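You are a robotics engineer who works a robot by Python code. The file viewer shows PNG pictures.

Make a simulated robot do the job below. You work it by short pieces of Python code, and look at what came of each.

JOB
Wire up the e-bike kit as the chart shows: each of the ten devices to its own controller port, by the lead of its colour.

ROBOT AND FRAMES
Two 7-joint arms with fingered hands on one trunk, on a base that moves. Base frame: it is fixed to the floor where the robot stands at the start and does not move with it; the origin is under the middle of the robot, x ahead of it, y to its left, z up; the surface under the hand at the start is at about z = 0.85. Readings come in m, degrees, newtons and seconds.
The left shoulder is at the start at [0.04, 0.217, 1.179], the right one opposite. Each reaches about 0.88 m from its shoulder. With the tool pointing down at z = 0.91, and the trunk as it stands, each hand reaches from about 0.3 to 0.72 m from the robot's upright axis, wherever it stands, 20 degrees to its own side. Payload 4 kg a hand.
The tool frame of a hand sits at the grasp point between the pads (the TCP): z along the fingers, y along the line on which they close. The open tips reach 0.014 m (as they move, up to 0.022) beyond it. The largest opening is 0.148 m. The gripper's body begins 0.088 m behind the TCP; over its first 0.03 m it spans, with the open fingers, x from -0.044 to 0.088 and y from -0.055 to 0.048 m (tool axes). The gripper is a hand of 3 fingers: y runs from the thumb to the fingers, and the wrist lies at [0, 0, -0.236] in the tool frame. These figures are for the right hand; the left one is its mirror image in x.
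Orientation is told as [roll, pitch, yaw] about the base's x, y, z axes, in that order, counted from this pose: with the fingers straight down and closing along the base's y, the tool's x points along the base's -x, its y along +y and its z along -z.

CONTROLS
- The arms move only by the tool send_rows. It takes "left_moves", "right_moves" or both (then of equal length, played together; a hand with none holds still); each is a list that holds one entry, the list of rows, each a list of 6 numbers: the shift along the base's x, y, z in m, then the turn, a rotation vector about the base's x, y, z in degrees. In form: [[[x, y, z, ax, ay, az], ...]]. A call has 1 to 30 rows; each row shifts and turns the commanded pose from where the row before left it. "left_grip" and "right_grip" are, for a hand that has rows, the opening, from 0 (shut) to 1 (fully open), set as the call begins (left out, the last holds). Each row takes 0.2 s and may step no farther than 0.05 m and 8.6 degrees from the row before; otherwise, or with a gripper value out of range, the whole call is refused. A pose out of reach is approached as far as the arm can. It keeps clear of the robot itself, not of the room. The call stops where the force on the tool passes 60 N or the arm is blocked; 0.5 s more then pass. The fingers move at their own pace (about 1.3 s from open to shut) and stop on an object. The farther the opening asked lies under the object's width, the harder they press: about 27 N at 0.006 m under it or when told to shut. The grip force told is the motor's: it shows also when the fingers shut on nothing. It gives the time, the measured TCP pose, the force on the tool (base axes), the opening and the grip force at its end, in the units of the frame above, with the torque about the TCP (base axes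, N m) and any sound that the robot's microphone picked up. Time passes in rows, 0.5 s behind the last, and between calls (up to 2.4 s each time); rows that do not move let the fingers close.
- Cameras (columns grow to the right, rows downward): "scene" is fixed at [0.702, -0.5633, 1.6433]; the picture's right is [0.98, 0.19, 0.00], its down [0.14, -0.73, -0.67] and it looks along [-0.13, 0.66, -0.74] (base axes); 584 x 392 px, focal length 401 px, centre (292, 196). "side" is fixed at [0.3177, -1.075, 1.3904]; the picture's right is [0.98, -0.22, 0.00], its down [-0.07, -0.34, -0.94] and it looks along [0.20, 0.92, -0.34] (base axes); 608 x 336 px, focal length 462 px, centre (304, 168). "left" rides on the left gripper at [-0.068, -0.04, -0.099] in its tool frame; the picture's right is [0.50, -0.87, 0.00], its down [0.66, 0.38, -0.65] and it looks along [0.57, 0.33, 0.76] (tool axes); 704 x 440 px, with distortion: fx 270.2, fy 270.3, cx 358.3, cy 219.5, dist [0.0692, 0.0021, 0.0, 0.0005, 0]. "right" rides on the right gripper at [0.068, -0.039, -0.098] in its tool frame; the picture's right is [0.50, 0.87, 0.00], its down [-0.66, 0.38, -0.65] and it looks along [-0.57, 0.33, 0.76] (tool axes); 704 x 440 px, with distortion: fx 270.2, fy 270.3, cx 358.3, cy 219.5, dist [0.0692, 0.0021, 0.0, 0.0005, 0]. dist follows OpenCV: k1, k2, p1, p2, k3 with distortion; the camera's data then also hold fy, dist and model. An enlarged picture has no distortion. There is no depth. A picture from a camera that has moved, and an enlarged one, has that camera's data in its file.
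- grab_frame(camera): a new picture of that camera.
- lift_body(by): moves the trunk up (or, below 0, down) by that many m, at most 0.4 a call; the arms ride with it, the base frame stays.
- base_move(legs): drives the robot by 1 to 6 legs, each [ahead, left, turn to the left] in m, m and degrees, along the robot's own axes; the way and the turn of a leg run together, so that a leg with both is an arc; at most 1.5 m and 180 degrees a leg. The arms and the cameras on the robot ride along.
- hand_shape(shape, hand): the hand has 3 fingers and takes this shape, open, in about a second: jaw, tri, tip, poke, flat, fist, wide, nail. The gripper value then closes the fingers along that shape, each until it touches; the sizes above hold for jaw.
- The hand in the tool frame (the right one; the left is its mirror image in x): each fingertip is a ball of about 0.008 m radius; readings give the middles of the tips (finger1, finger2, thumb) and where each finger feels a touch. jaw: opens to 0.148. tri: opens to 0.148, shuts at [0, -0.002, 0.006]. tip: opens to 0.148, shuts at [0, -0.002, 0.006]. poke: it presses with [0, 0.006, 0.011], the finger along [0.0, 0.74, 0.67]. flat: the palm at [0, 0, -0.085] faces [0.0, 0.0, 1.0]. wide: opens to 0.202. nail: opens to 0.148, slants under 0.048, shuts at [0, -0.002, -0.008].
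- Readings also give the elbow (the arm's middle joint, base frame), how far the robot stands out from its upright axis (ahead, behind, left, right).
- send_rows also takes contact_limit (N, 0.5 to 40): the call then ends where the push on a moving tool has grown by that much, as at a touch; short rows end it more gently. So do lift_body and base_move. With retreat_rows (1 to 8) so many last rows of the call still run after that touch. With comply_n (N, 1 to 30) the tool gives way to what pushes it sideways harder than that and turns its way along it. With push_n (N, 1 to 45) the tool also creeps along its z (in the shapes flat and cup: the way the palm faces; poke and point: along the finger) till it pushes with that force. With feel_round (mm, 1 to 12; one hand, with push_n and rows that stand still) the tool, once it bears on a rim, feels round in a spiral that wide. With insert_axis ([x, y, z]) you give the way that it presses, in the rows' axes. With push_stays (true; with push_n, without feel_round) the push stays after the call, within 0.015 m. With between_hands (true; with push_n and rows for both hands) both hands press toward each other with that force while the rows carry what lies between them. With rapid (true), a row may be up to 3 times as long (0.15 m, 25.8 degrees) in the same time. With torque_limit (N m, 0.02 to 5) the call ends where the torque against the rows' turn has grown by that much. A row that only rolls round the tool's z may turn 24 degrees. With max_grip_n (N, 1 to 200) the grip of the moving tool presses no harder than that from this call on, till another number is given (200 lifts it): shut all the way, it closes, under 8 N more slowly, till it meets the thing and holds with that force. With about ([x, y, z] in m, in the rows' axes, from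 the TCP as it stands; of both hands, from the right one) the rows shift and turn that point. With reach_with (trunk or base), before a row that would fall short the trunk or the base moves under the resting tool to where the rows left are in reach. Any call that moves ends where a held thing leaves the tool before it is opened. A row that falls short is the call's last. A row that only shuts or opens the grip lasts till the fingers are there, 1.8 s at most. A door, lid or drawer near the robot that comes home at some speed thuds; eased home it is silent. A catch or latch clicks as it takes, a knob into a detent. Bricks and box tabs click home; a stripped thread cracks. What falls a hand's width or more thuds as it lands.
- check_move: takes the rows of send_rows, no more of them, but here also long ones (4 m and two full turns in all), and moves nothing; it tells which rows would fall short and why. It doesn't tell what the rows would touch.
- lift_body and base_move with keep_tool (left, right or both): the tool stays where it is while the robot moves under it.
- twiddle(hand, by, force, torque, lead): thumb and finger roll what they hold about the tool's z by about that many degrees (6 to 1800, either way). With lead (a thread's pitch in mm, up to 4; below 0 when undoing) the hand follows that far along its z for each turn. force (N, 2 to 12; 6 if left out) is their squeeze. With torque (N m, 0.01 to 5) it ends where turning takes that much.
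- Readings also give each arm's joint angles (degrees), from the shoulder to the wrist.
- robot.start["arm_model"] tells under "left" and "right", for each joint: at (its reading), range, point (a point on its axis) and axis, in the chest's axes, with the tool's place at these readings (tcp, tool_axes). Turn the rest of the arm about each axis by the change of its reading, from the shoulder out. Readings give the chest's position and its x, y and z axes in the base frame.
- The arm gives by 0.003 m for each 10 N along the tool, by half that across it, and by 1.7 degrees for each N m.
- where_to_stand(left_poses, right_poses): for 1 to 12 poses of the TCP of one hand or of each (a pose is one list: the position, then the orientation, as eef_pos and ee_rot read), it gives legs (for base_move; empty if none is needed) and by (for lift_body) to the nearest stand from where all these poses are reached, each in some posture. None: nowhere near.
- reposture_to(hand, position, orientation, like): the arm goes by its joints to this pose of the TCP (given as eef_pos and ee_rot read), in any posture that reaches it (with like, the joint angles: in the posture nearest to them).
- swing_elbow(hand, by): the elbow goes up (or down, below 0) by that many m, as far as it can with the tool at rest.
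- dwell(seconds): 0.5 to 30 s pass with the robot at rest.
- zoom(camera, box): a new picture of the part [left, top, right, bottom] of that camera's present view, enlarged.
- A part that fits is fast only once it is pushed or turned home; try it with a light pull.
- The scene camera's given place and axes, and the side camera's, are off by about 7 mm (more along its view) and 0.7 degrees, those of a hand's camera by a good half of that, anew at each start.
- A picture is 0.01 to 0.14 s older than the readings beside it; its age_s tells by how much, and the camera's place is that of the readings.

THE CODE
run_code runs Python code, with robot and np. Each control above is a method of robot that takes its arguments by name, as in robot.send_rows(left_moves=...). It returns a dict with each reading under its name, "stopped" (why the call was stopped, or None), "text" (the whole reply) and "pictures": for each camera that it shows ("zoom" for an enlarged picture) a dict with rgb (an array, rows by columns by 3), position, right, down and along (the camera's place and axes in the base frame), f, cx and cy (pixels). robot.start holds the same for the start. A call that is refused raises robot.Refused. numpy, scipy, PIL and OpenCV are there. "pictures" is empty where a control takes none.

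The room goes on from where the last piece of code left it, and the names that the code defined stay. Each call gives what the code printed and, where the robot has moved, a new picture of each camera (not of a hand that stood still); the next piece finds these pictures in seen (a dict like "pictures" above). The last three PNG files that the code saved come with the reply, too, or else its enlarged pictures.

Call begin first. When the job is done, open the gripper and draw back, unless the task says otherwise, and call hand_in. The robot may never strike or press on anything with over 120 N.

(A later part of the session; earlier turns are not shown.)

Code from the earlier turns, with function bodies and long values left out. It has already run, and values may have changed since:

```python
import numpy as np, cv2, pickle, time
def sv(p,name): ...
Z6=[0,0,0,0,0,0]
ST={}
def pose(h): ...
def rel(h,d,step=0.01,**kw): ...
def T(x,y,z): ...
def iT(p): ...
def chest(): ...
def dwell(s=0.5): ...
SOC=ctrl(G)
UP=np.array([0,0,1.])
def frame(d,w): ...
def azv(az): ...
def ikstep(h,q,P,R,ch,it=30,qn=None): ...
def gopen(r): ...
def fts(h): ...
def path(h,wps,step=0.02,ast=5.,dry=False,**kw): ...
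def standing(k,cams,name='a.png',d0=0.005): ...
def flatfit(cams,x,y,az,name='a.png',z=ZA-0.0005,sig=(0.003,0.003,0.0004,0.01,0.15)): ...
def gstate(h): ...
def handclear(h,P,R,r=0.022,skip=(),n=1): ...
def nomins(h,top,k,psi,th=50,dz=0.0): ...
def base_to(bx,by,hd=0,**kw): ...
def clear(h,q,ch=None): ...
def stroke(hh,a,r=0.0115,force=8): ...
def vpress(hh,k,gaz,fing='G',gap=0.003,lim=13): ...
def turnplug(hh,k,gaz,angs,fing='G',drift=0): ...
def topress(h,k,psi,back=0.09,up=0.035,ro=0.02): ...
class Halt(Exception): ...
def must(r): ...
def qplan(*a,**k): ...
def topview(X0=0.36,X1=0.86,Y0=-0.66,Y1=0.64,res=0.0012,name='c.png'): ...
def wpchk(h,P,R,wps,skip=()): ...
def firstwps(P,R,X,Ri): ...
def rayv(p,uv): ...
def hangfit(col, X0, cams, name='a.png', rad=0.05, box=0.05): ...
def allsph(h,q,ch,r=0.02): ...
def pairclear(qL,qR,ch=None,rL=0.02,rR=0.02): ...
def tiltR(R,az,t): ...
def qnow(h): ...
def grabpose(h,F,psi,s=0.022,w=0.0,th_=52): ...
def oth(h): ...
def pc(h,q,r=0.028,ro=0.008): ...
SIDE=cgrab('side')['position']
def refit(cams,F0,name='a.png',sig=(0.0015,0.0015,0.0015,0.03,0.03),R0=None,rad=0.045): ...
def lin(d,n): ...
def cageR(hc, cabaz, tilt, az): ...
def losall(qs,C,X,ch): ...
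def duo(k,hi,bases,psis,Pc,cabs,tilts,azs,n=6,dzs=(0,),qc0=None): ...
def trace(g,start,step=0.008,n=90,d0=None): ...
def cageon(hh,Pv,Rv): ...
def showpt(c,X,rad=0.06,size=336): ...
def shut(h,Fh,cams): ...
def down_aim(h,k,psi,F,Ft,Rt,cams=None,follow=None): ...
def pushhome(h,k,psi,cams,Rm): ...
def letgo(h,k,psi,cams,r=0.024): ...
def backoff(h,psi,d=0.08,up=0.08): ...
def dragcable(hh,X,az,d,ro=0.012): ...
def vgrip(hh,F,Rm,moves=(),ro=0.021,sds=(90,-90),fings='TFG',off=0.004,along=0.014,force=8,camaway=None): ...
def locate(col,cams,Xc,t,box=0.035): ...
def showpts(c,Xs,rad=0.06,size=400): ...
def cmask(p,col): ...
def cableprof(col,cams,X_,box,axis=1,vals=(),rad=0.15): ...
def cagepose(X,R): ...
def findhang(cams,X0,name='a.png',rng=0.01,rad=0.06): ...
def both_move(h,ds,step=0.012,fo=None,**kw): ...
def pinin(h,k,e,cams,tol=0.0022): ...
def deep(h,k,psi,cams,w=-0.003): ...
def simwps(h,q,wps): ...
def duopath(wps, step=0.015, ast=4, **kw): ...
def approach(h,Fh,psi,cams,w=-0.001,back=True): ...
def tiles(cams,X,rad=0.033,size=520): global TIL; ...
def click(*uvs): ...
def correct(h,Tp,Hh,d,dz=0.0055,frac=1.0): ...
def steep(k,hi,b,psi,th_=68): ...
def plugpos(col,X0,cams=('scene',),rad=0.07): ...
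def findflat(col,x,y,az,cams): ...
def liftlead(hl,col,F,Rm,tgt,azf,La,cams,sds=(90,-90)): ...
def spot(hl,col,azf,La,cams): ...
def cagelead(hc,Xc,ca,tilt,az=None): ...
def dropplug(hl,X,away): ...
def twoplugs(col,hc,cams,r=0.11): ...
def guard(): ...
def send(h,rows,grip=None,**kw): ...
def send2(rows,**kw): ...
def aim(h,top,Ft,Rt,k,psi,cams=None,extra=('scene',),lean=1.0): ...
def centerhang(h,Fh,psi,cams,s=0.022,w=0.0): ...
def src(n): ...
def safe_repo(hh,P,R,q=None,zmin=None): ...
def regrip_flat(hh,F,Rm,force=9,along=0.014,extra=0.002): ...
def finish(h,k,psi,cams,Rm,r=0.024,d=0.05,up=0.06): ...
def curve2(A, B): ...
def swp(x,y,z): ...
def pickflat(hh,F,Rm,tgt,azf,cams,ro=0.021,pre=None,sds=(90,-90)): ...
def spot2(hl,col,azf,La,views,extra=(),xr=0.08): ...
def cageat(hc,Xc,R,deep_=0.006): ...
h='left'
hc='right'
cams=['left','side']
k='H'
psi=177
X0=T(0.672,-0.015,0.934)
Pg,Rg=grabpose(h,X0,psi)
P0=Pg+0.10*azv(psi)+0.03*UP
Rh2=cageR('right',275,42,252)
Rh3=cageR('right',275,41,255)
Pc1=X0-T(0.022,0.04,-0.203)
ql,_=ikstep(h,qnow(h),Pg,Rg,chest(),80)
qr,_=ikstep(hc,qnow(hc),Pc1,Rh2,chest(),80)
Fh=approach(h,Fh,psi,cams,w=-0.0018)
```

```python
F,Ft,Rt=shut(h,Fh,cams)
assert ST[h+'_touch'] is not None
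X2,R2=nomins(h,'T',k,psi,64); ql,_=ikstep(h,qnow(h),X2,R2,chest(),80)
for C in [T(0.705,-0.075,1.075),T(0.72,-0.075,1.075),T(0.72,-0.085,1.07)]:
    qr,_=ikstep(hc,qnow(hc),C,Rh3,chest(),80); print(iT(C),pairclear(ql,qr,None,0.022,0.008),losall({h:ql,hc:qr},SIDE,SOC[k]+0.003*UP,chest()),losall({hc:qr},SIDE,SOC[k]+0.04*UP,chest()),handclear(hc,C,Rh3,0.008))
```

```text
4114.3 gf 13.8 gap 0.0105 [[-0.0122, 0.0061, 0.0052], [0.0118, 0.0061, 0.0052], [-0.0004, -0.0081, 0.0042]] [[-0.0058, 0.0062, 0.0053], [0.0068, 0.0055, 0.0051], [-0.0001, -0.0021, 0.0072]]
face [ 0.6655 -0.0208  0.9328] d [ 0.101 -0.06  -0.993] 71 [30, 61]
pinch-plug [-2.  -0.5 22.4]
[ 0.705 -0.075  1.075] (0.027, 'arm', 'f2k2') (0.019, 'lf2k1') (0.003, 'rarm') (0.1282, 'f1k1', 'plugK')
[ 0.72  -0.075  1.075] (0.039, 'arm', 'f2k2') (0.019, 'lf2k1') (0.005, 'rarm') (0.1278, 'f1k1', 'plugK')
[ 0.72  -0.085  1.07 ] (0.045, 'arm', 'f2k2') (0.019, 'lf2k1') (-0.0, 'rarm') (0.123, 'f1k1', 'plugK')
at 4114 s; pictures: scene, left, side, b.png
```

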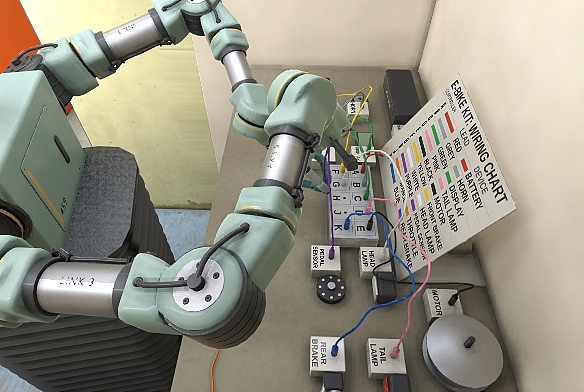

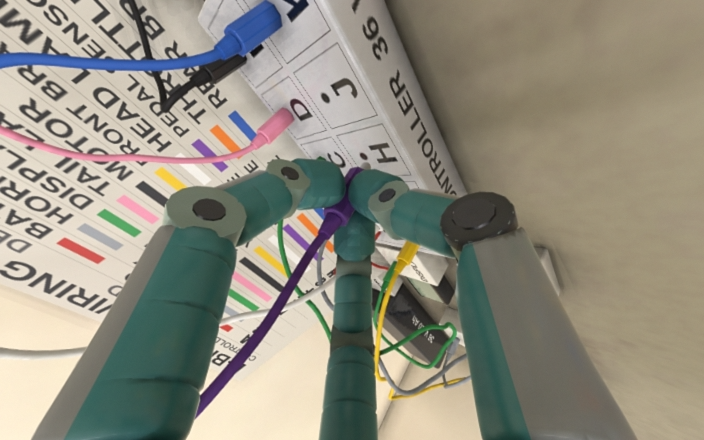

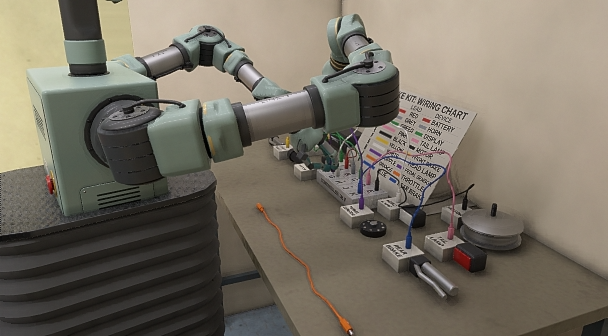

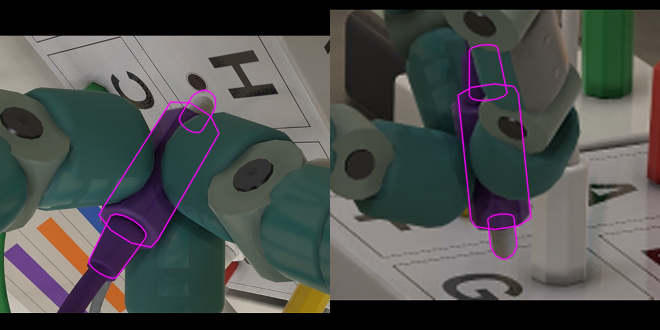

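```python
Rh3=cageR('right',275,37,258); C=T(0.725,-0.078,1.075)
qr,_=ikstep(hc,qnow(hc),C,Rh3,chest(),80); pcl=pairclear(ql,qr,None,0.022,0.008); print(pcl,losall({hc:qr},SIDE,SOC[k]+0.04*UP,chest())); assert pcl[0]>0.03
Pi_,Ri_=pose(h)
w1={h:(Pi_+T(0.675,-0.012,0.928)-F,Ri_),hc:(T(0.685,-0.07,1.105),Rh3)}
w2={h:(Pi_+SOC[k]+0.033*UP-F,Ri_),hc:(C+0.014*UP,Rh3)}
duopath([w1,w2],step=0.007,contact_limit=3); dwell()
F=pose(h)[0]+pose(h)[1]@Ft; print(iT(F),pc(h,qnow(h)))
e,Ft,Rt=down_aim(h,k,psi,F,Ft,Rt,cams=cams,follow=-0.016*UP); print(qnow(h).round(0),pc(h,qnow(h)))
```

```text
(0.044, 'arm', 'f2k2') (0.02, 'rarm')
[ 0.7077 -0.0057  0.924 ] (0.071, 'f2l1', 'f1tip')
4120.8 d [ 0.157 -0.012 -0.988] x [-2.2 -0.7  1.   3.1 -0.7] score 54 [41, 37] | theta 61 pinch [-20.6   0.9   0.9] | tip-hole [ 2.8 -1.4 14.9] [(1, [0.0, 0.1, 0.1]), (1, [-0.1, 0.3, 0.5])]
4122.3 d [ 0.046  0.003 -0.999] x [-0.3 -0.3  1.2  2.7 -0.1] score 49 [30, 31] | theta 64 pinch [-19.5   0.1  -0.4] | tip-hole [0.1 0.8 7.4] [(1, [0.1, -0.4, -0.2]), (1, [-0.2, 0.3, 0.4])]
4123.3 d [ 0.019  0.009 -1.   ] x [-0.  -0.   0.4  0.9 -0.6] score 54 [32, 33] | theta 64 pinch [-19.4  -0.2  -0.8] | tip-hole [-0.1 -0.3  5.4] [(1, [-0.1, -0.6, -0.5]), (2, [-0.1, 0.3, 0.5])]
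e [ 0.1  0.2 -5.2]
[ 103.   16. -121.   81. -112.   56. -138.] (0.046, 'arm', 'f2k2')
at 4123 s; pictures: scene, right, left, side, a.png
```

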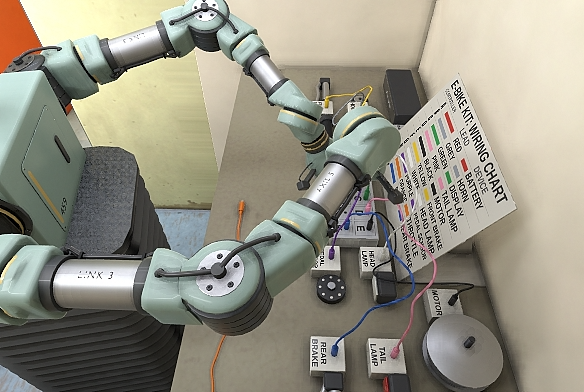

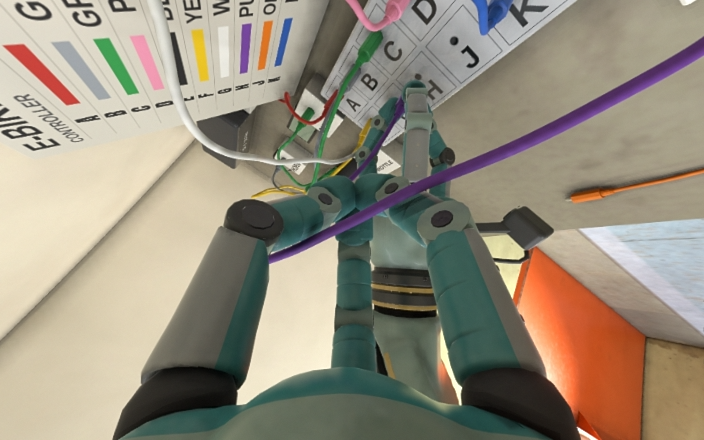

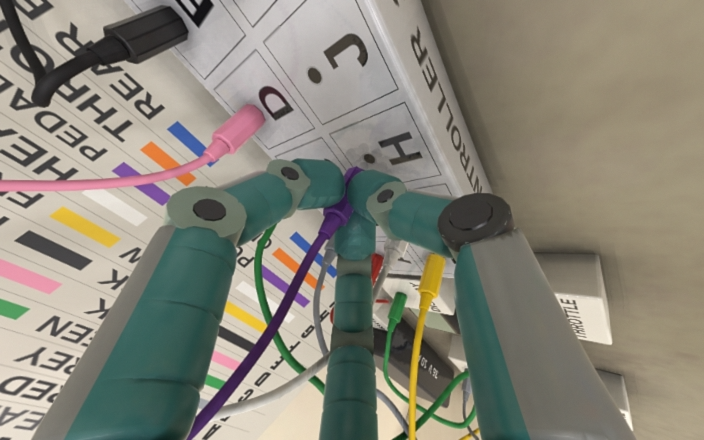

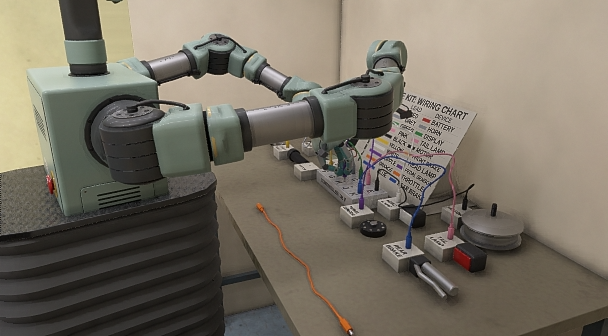

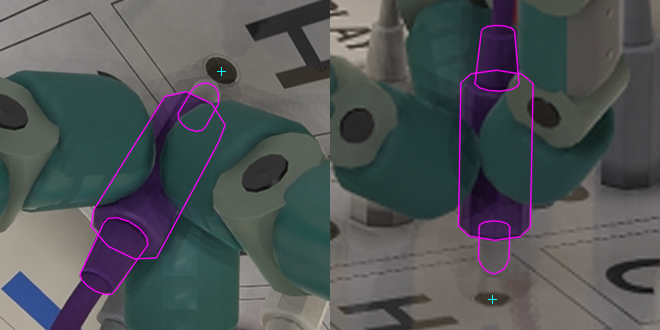

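```python
try: F,Rm=pinin(h,k,e,cams,tol=0.0025)
except Halt: print('check failed')
tiles(cams,SOC[k]+0.004*UP,rad=0.016,size=380)
```

```text
pin in F [-0.9 -0.1  4. ] True
reg [None, [-0.1, 0.3, 0.5]]
H face-hole mm [0.  0.7 7.1] d [ 0.058  0.023 -0.998] 49 [33, 37]
at 4125 s; pictures: scene, left, side, c.png, a.png
```

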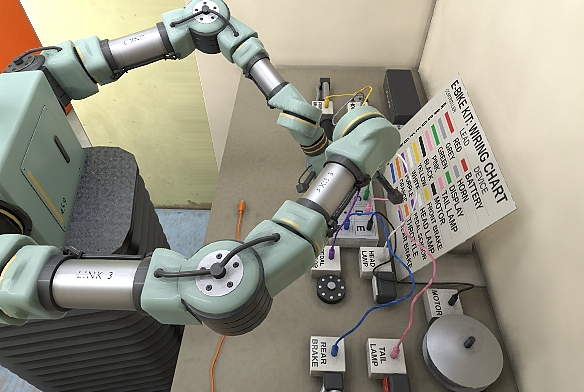

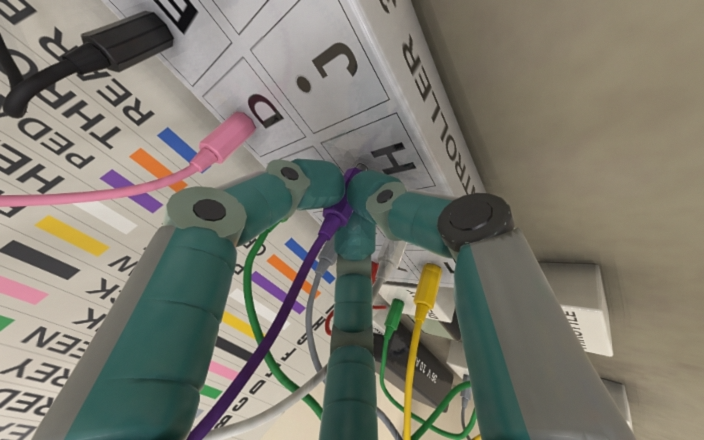

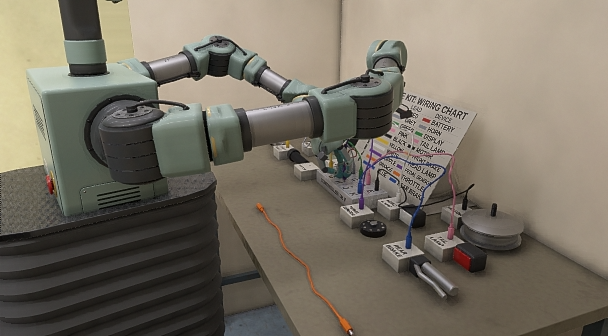

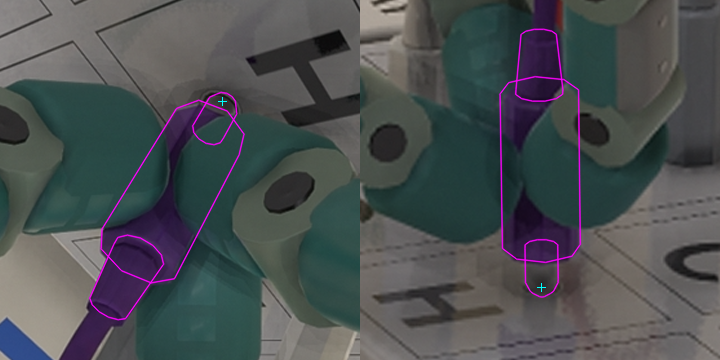

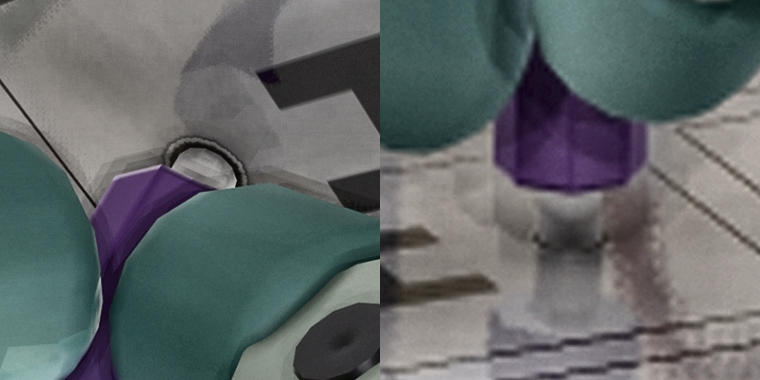

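```python
finish(h,k,psi,cams,frame(-UP,azv(180)),r=0.0225)
```

```text
4126.1 [ 0.7016 -0.0053  0.9175] F [-1.3  0.2  6.8] gf 15.7 [[-0.0059, 0.0057, 0.0049], [0.0055, 0.0064, 0.0052], [0.0004, -0.0013, 0.0065]]
4127.1 [ 0.7012 -0.0042  0.9119] F [-2.3  0.8  6.5] gf 15.7 [[-0.0065, 0.0045, 0.0111], [0.0051, 0.0043, 0.0087], [0.0014, 0.0018, 0.004]]
4128.0 [ 0.6997 -0.003   0.9087] F [-4.5  2.8  6.6] gf 15.6 [None, [0.0044, 0.005, 0.0082], None]
4129.0 [ 0.6997 -0.0038  0.9035] F [-4.8  2.4  4.3] gf 11.8 None
lost
reg [None, [-0.1, 0.3, 0.5]]
H face-hole mm [ 0.3 -0.3  3.3] d [-0.074  0.069 -0.995] 62 [62]
Traceback (most recent call last):
  File "code486", line 1, in <module>
    finish(h,k,psi,cams,frame(-UP,azv(180)),r=0.0225)
    ~~~~~~^^^^^^^^^^^^^^^^^^^^^^^^^^^^^^^^^^^^^^^^^^^
  File "code406", line 4, in finish
    if res!='snap' or (F-SOC[k])[2]>0.002: raise Halt()
                                           ^^^^^^^^^^^^
Halt
at 4129 s; pictures: scene, left, side, a.png
```

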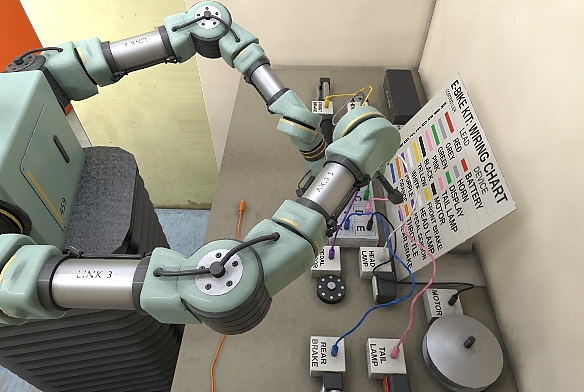

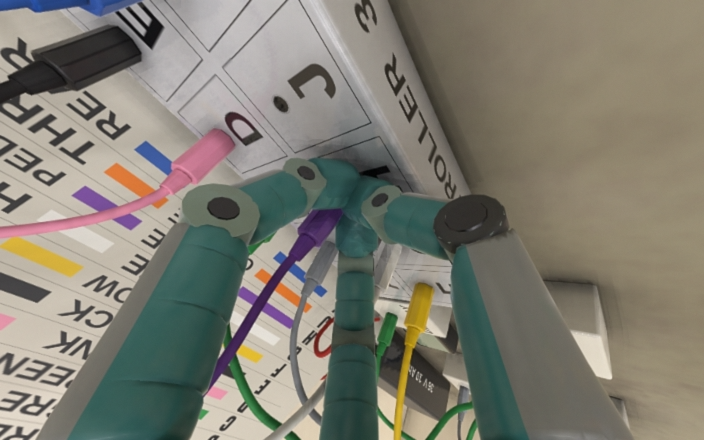

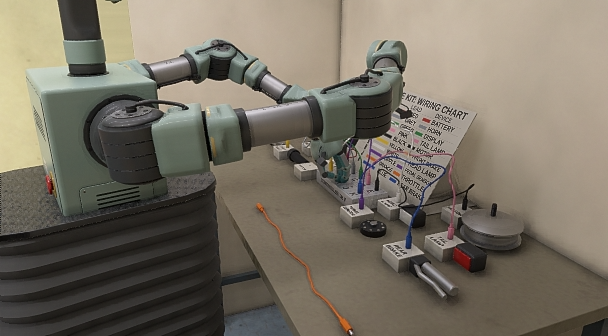

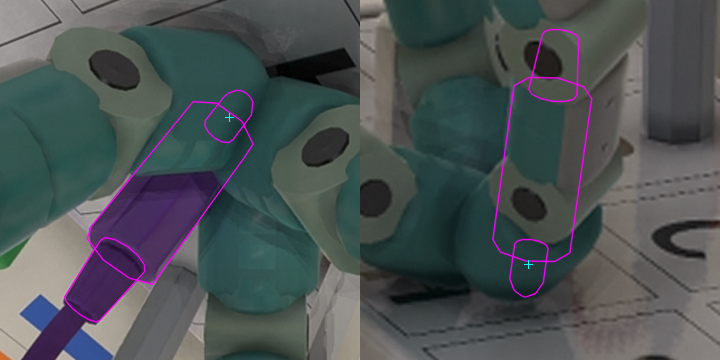

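```python
gstate(h); print(ST[h+'_force'])
tiles(['left','side','right'],SOC[k]+0.02*UP,rad=0.04,size=520)
```

```text
4129.0 gf 11.8 gap 0.0071 [[-0.0092, -0.0013, 0.0031], [0.0102, 0.0033, 0.0037], [0.0, -0.0034, 0.0029]] None
[-5.1, 1.6, 4.3]
at 4129 s; pictures: a.png
```

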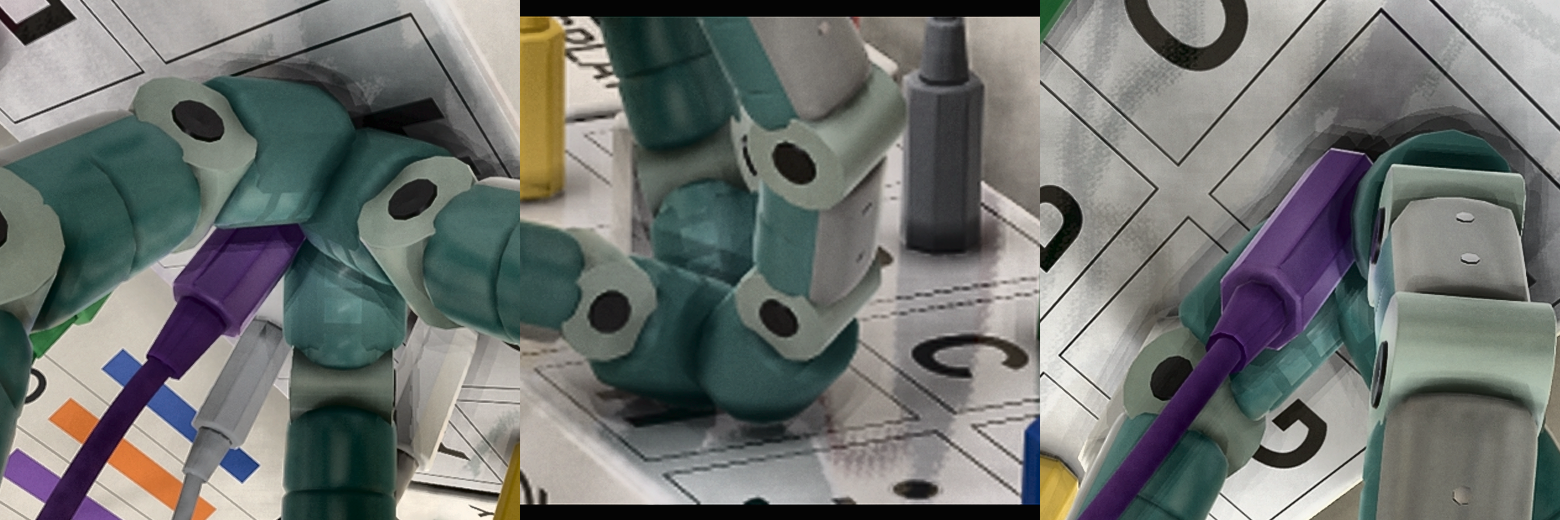

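```python
rr=send(h,[[0,0,0.002,0,0,0],[0,0,0.003,0,0,0],[0,0,0.004,0,0,0],[0,0,0.004,0,0,0],[0,0,0.003,0,0,0],Z6],grip=gopen(0.018)); print(iT(rr[h+'_force']).round(1),rr.get(h+'_touch'),iT(pose(h)[0]))
F,Rm=standing(k,cams+['right'])
```

```text
[-0.2 -0.2  0.1] None [ 0.7012 -0.0041  0.9181]
reg [None, [-0.1, 0.3, 0.5], None]
H face-hole mm [1.  0.6 4.1] d [-0.087  0.008 -0.996] 118 [84, 63, 8]
at 4131 s; pictures: scene, left, side, a.png
```

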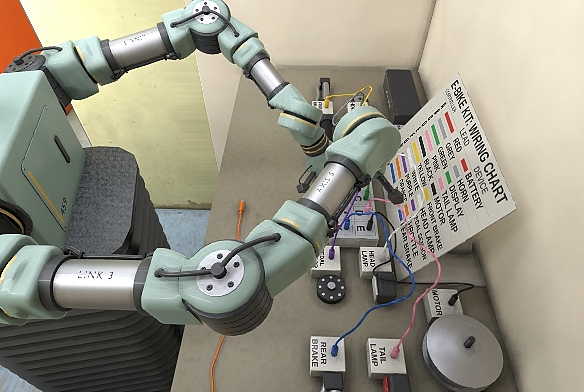

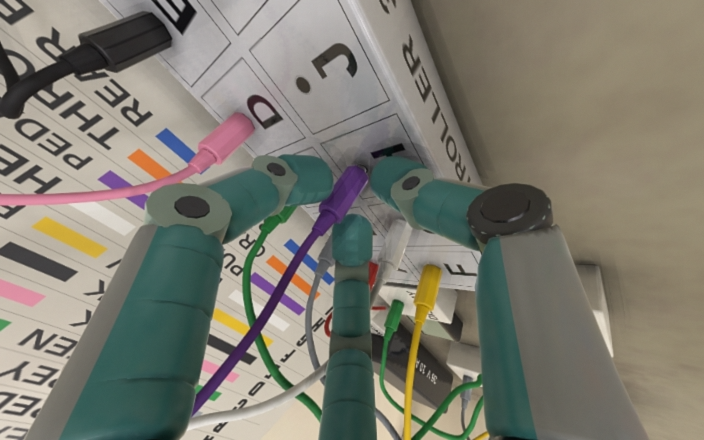

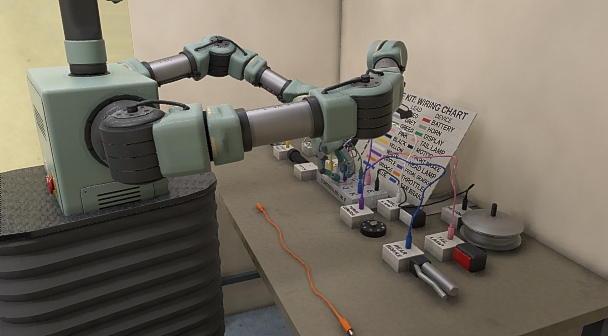

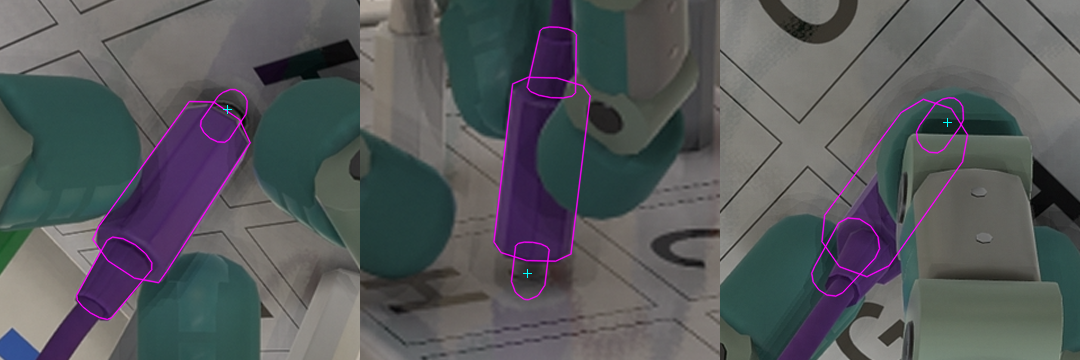

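```python
F,Rm=deep(h,k,psi,cams,w=-0.0035)
```

```text
move [ 5.8 -1.5  3.2]
[-0.7  0.4  0.7] None [[-0.0161, 0.0089, 0.0052], [0.0163, 0.009, 0.0058], [-0.0001, -0.0174, 0.0057]]
reg [None, [-0.1, 0.3, 0.5]]
H face-hole mm [ 0.5 -0.2  4.4] d [-0.089  0.009 -0.996] 127 [74, 62]
move [0.1 0.8 1.6]
4134.8 gf 15.9 gap 0.0096 [[-0.0103, 0.006, 0.0046], [0.0105, 0.0058, 0.0054], [0.0001, -0.0109, 0.0048]] [[-0.006, 0.005, 0.004], [0.0071, 0.0053, 0.0047], [0.0006, -0.0062, 0.008]]
[-1.256   0.0008  0.24  ]
reg [None, [-0.1, 0.3, 0.5]]
H face-hole mm [0.7 0.5 4.2] d [-0.064 -0.003 -0.998] 66 [38, 41]
at 4135 s; pictures: scene, left, side, b.png, a.png
```

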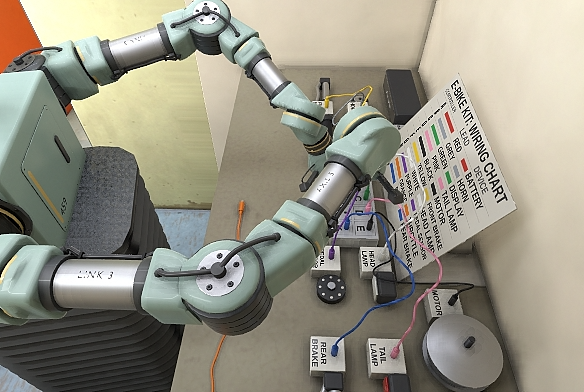

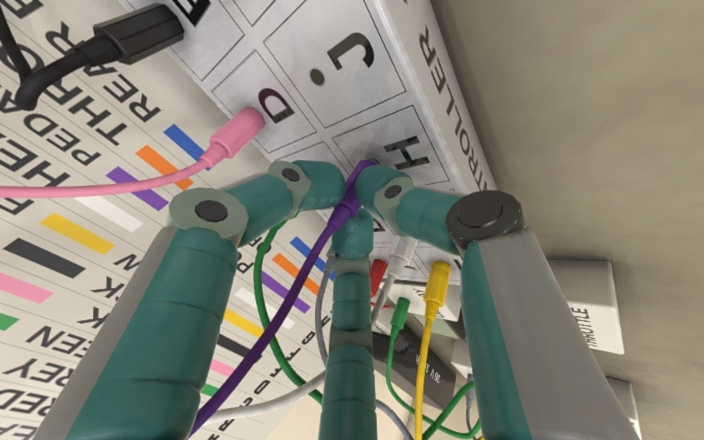

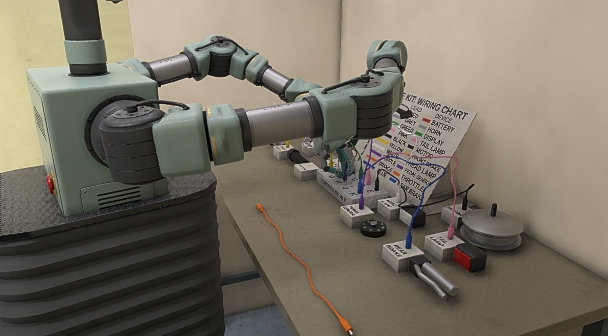

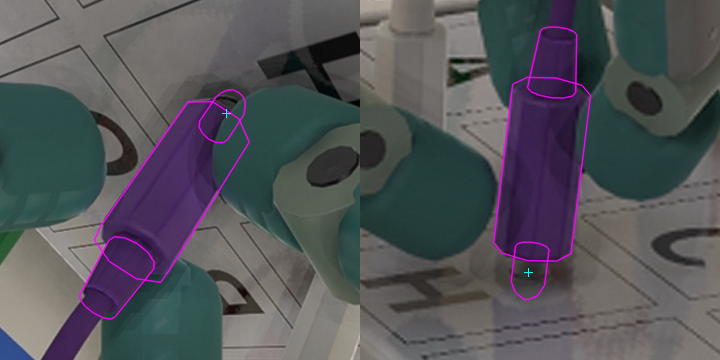

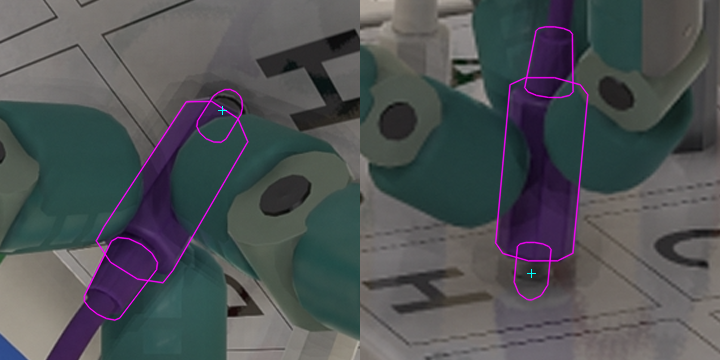

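```python
finish(h,k,psi,cams,Rm,r=0.0225)
```

```text
4136.3 [ 0.7066 -0.0056  0.9218] F [-2.6  0.4  4.5] gf 16.1 [[-0.0064, 0.0062, 0.005], [0.0076, 0.0049, 0.0044], [-0.0003, -0.0061, 0.0081]]
4137.0 [ 0.706  -0.0064  0.9206] F [-2.2  1.   9.8] gf 16.3 [[-0.0056, 0.0054, 0.0046], [0.0072, 0.0068, 0.0048], [-0.0005, -0.0051, 0.0068]]
4137.5 [ 0.7064 -0.0064  0.9202] F [-2.6  0.1 12.8] gf 15.6 [[-0.0053, 0.0059, 0.0051], [0.0061, 0.0058, 0.0044], [0.0006, -0.005, 0.0067]]
  >> heard: snap
4138.3 [ 0.7052 -0.0044  0.9159] F [-4.7  1.6 11.7] gf 16.0 [[-0.0054, 0.0064, 0.0033], [0.0067, 0.0055, 0.0044], [0.0001, -0.0049, 0.0078]]
snap
home [ 0.7051 -0.0044  0.9156] [-5.   1.6 16.3] True
reg [None, [-0.1, 0.3, 0.5]]
H face-hole mm [0.6 0.8 0.1] d [-0.049  0.011 -0.999] 56 [37, 31]
unloaded [-3.2  0.6  5.3]
[0.  0.3 0.1] None
H face-hole mm [-0.3 -0.2  0.1] d [ 0.054  0.014 -0.998] 142 [89, 61]
at 4152 s; pictures: scene, left, side, a.png
```

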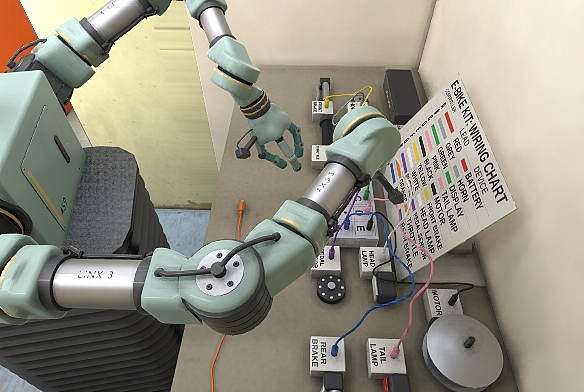

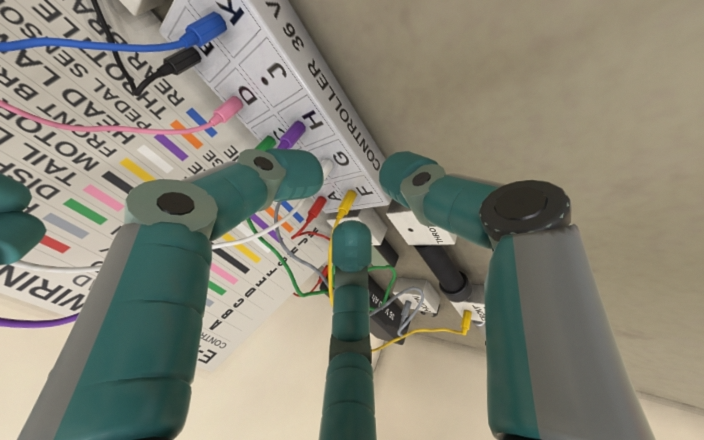

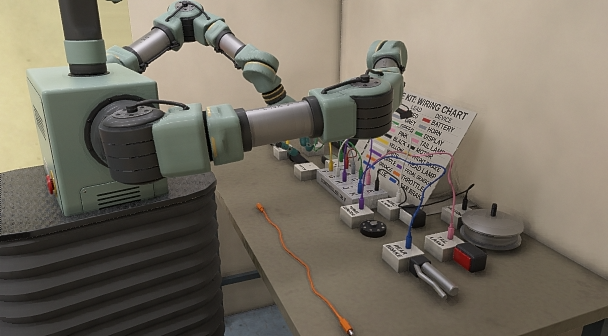

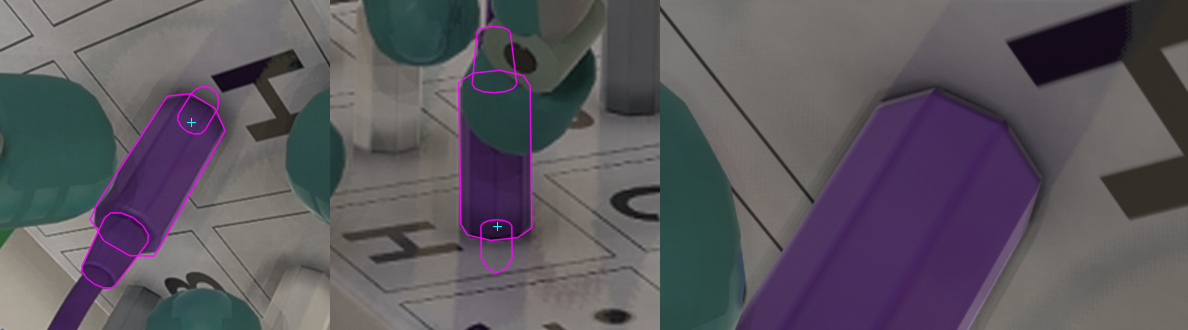

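```python
Rrel=cageR('right',270,28,250); tg=T(0.765,-0.092,1.068)
print(simwps(hc,qnow(hc),[(tg,Rrel),(tg+0.1*UP,Rrel)]),handclear(hc,tg,Rrel,0.055,n=3))
must(path(hc,[(tg,Rrel)],step=0.005,contact_limit=2.5))
send(hc,[Z6]*6,grip=gopen(0.055)); dwell(1)
sv(np.hstack([showpt(c,T(0.76,-0.09,1.04),0.14,380) for c in ('scene','side','left')]),'a.png')
```

```text
([array([ 99.,  12., -90.,  46., -99.,  86.,  20.]), array([108.,   4., -92.,  26., -96.,  99.,   6.])], np.float64(0.0002), 24, (0.206, 'back')) [(0.0992, 'Ttip', 'chart'), (0.101, 'Tk1', 'chart'), (0.1069, 'f1tip', 'plugE')]
sim [ 99.  12. -90.  46. -99.  86.  20.] 0.0001 35 (0.209, 'back')
at 4158 s; pictures: scene, right, side, a.png
```

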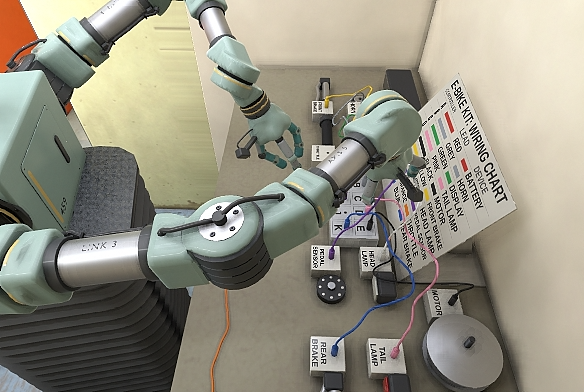

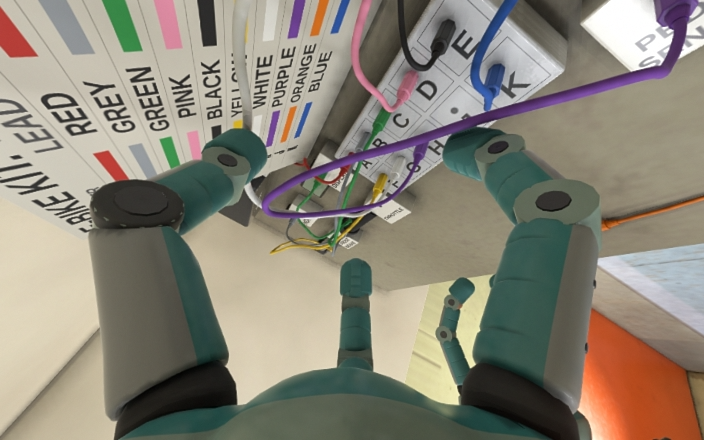

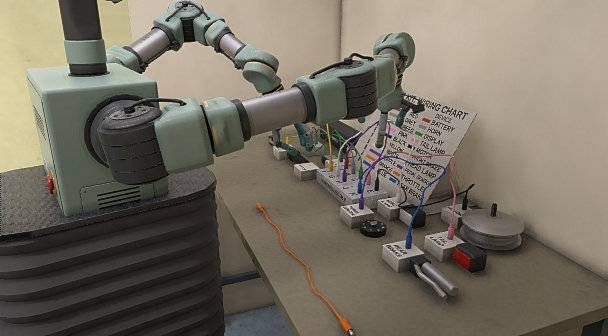

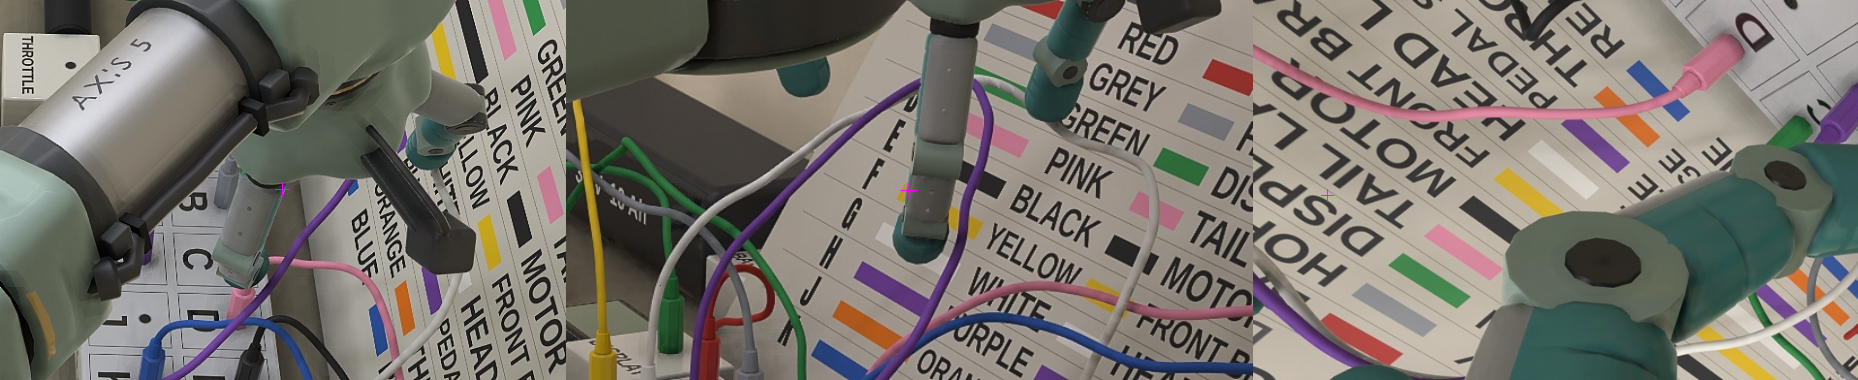

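```python
must(rel(hc,T(-0.012,-0.005,0.05),step=0.005,contact_limit=1.8))
must(rel(hc,T(-0.04,-0.01,0.05),step=0.006,contact_limit=1.8)); dwell(1.5)
sv(np.hstack([showpt(c,T(0.75,-0.08,0.99),0.17,440) for c in ('scene','side')]),'a.png')
```

```text
at 4165 s; pictures: scene, right, side, a.png
```

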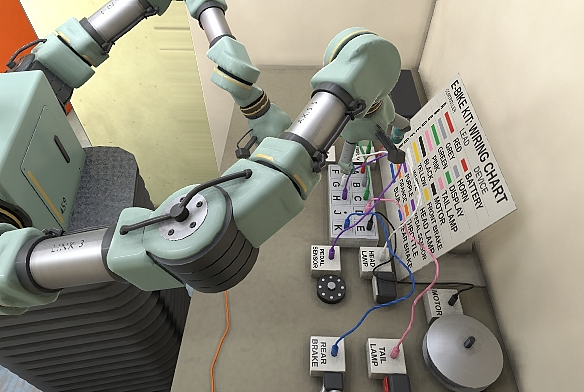

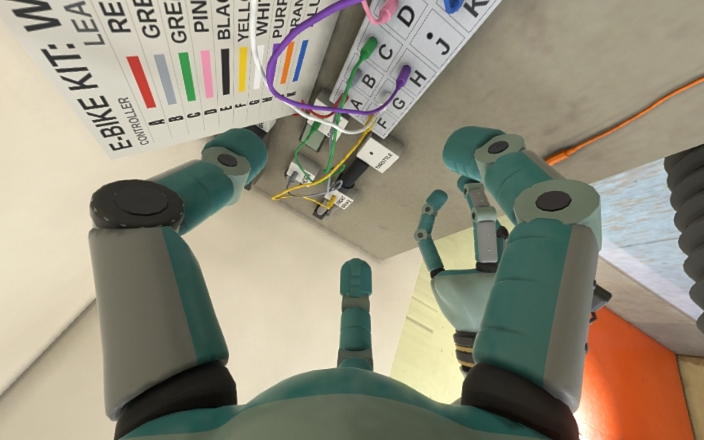

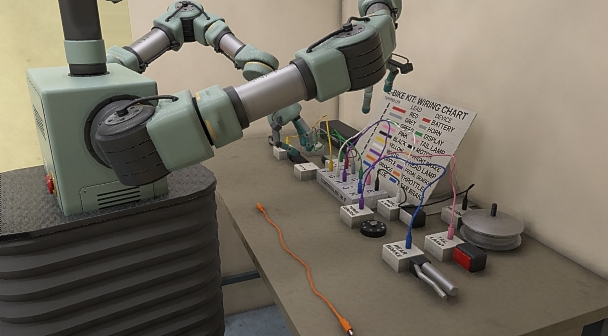

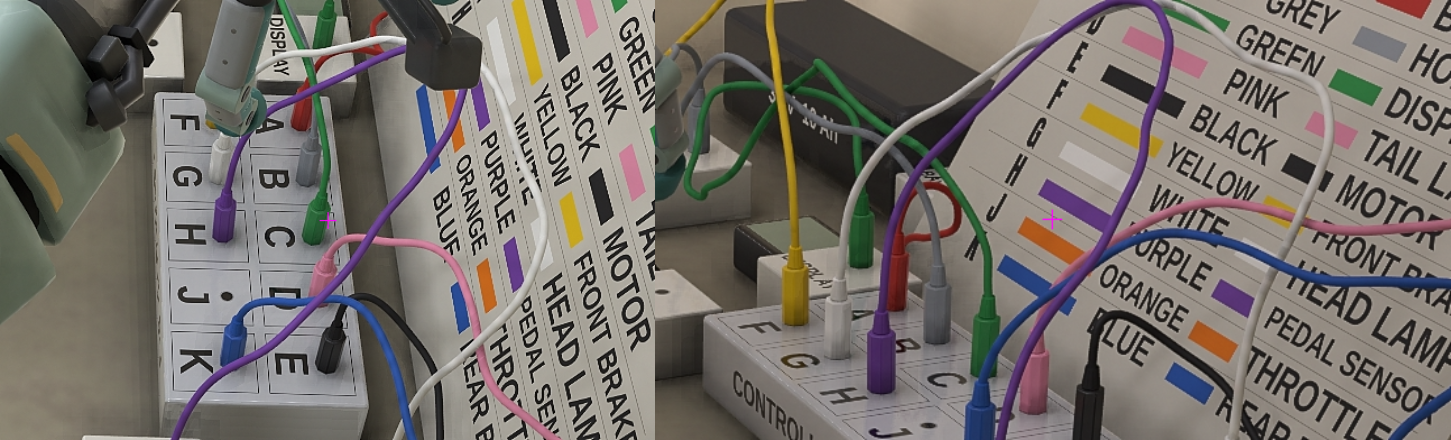

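```python
send('right',[Z6],grip=gopen(0.026))
Rcg=cageR('right',272,36,272)
must(path('right',[(T(0.62,-0.16,1.18),Rrel),(T(0.54,-0.25,1.12),Rcg)],step=0.025,contact_limit=5))
must(path('left',[(T(0.54,0.06,1.07),pose('left')[1])],step=0.025,contact_limit=5))
r=base_to(0.03,-0.09,6,keep_tool='both'); print(r['stopped'],'cut short' in r['text'])
for hh in ('left','right'): print(hh,iT(pose(hh)[0]),qnow(hh).round(0),clear(hh,qnow(hh)))
Fo,Ro=findflat('orange',0.4513,-0.005,90,['scene','side','right'])
```

```text
sim [101.  55. -79. 113. -89.  85.  45.] 0.0001 31 (0.191, 'bench')
sim [ 127.   38. -121.  118. -110.   69. -135.] 0.0 26 (0.278, 'wall')
base [ 0.0301 -0.0923  6.2   ]
None False
left [0.5429 0.0592 1.07  ] [ 126.   28. -118.  115. -111.   72. -123.] (0.252, 'wall')
right [ 0.5407 -0.2483  1.1196] [100.  56. -80.  97. -87.  97.  19.] (0.27, 'table')
Traceback (most recent call last):
  File "code493", line 7, in <module>
    Fo,Ro=findflat('orange',0.4513,-0.005,90,['scene','side','right'])
          ~~~~~~~~^^^^^^^^^^^^^^^^^^^^^^^^^^^^^^^^^^^^^^^^^^^^^^^^^^^^
  File "code320", line 6, in findflat
    c,u=plugpos(col,T(x,y,ZA),cams); u=u*np.sign(u@azv(az)); f=iT(c+0.015*u); print('guess',f.round(3),round(azof(u)))
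        ~~~~~~~^^^^^^^^^^^^^^^^^^^^
  File "code320", line 4, in plugpos
    W=np.array([onz(p,(x,y),ZA) for x,y in list(zip(xs,ys))[::4]]); c=W.mean(0); u=np.linalg.svd(W-c)[2][0]; return c,u
                                                                                   ~~~~~~~~~~~~~^^^^^
numpy.linalg.LinAlgError: 1-dimensional array given. Array must be at least two-dimensional
at 4186 s; pictures: scene, right, left, side, 5716_zoom.png
```

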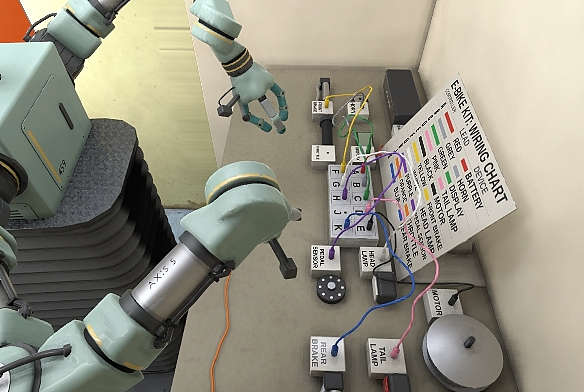

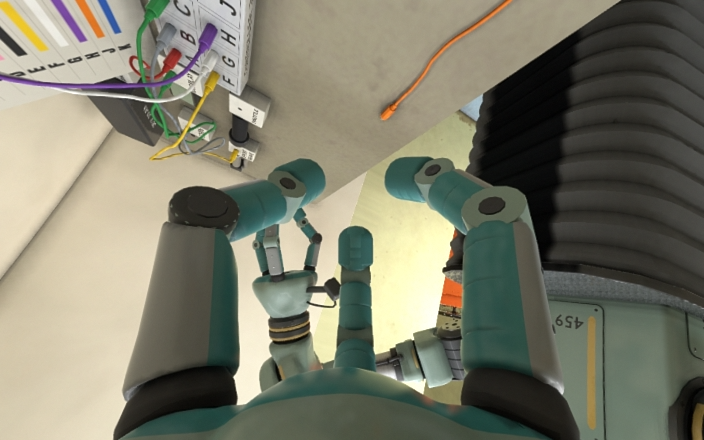

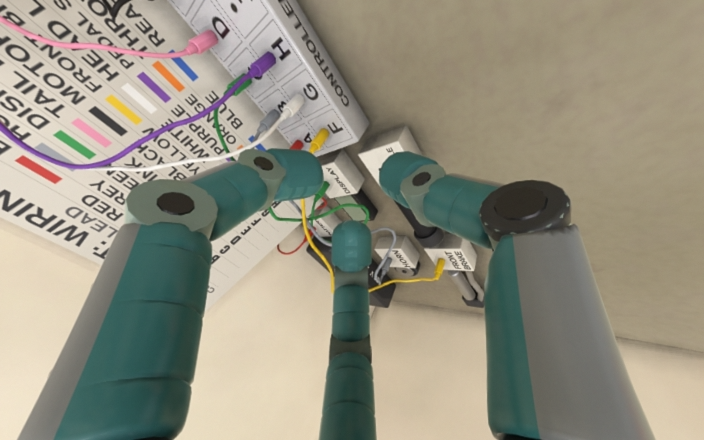

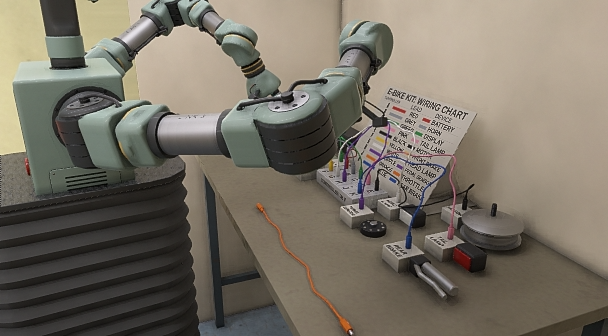

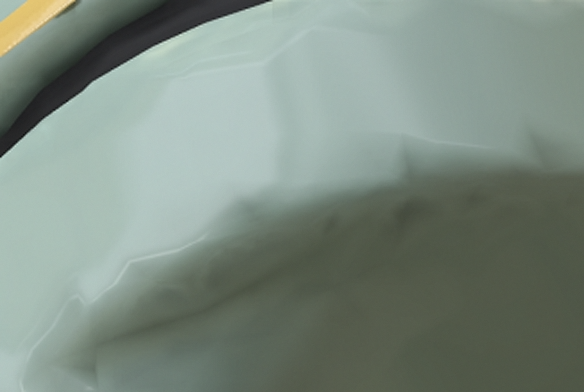

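```python
Fo,Ro=flatfit(['side','right'],0.4513,-0.0011,90)
```

```text
flat [ 0.4514 -0.0008  0.8576] 90.9 156 [67, 103]
at 4186 s; pictures: a.png
```

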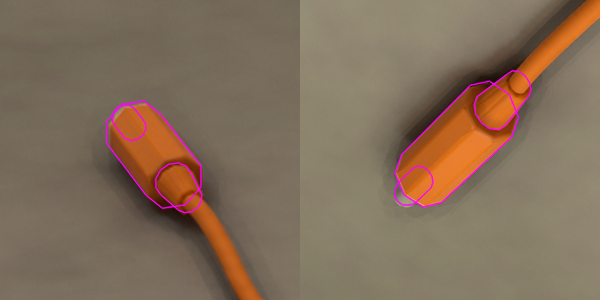

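```python
pickflat('left',Fo,Ro,T(0.49,0.09,1.07),90,['right'],pre=T(0.48,0.04,1.05))
```

```text
('T', -90, (0.1558, 'cam', 'THR')) [  82.   20.  -95.  108. -131.  102.   52.] (0.172, 'table') (0.161, 'arm', 'f2k1')
repo [ 104.   26.  -90.  103. -114.  114.   34.] (0.251, 'wall') (0.16, 'cam', 'f2k1') 1.05
sim [  88.   20.  -97.  110. -125.  100.   55.] 0.0001 34 (0.199, 'table')
flat [ 0.4504 -0.0023  0.8568] 91.0 147 [110, 61]
d [-0.3  0.   0. ] -0.02815070214111215
STOPPED: stopped in row 8 (left hand): the force on the tool changed by as much as was asked; the commanded pose now lies on the row's line, as far along as the tool got
[ 0.4488 -0.0155  0.8645] [None, None, [-0.0007, -0.0235, 0.0155]]
[ 0.4484 -0.0155  0.8644] [ 0.3629 -0.2614  2.    ] [[-0.0159, 0.0094, 0.0151], None, [-0.0011, -0.0231, 0.0144]]
4200.4 gf 9.2 gap 0.0182 [[-0.007, 0.0061, 0.0025], [0.0066, 0.0075, 0.003], [-0.0003, -0.0165, 0.0053]] [[-0.0064, 0.0015, 0.005], [0.007, 0.0026, 0.0052], [0.0004, -0.0132, 0.0077]]
[0.9336 0.7605 4.8   ]
4201.9 gf 9.0 gap 0.0176 [[-0.007, 0.0061, 0.0025], [0.0066, 0.0075, 0.003], [-0.0003, -0.0165, 0.0053]] [[-0.006, 0.0024, 0.0049], [0.0056, 0.002, 0.0049], [0.0004, -0.0114, 0.0062]]
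sim [ 110.   32.  -95.  101. -109.  112.   25.] 0.0 34 (0.222, 'table')
4213.4 gf 9.2 gap 0.0176 [[-0.0068, 0.0063, 0.0018], [0.0066, 0.0075, 0.003], [-0.0003, -0.0165, 0.0053]] [[-0.0063, 0.0016, 0.0052], [0.0056, 0.0021, 0.0044], [-0.0002, -0.0116, 0.0066]]
at 4213 s; pictures: scene, left, side, a.png
```

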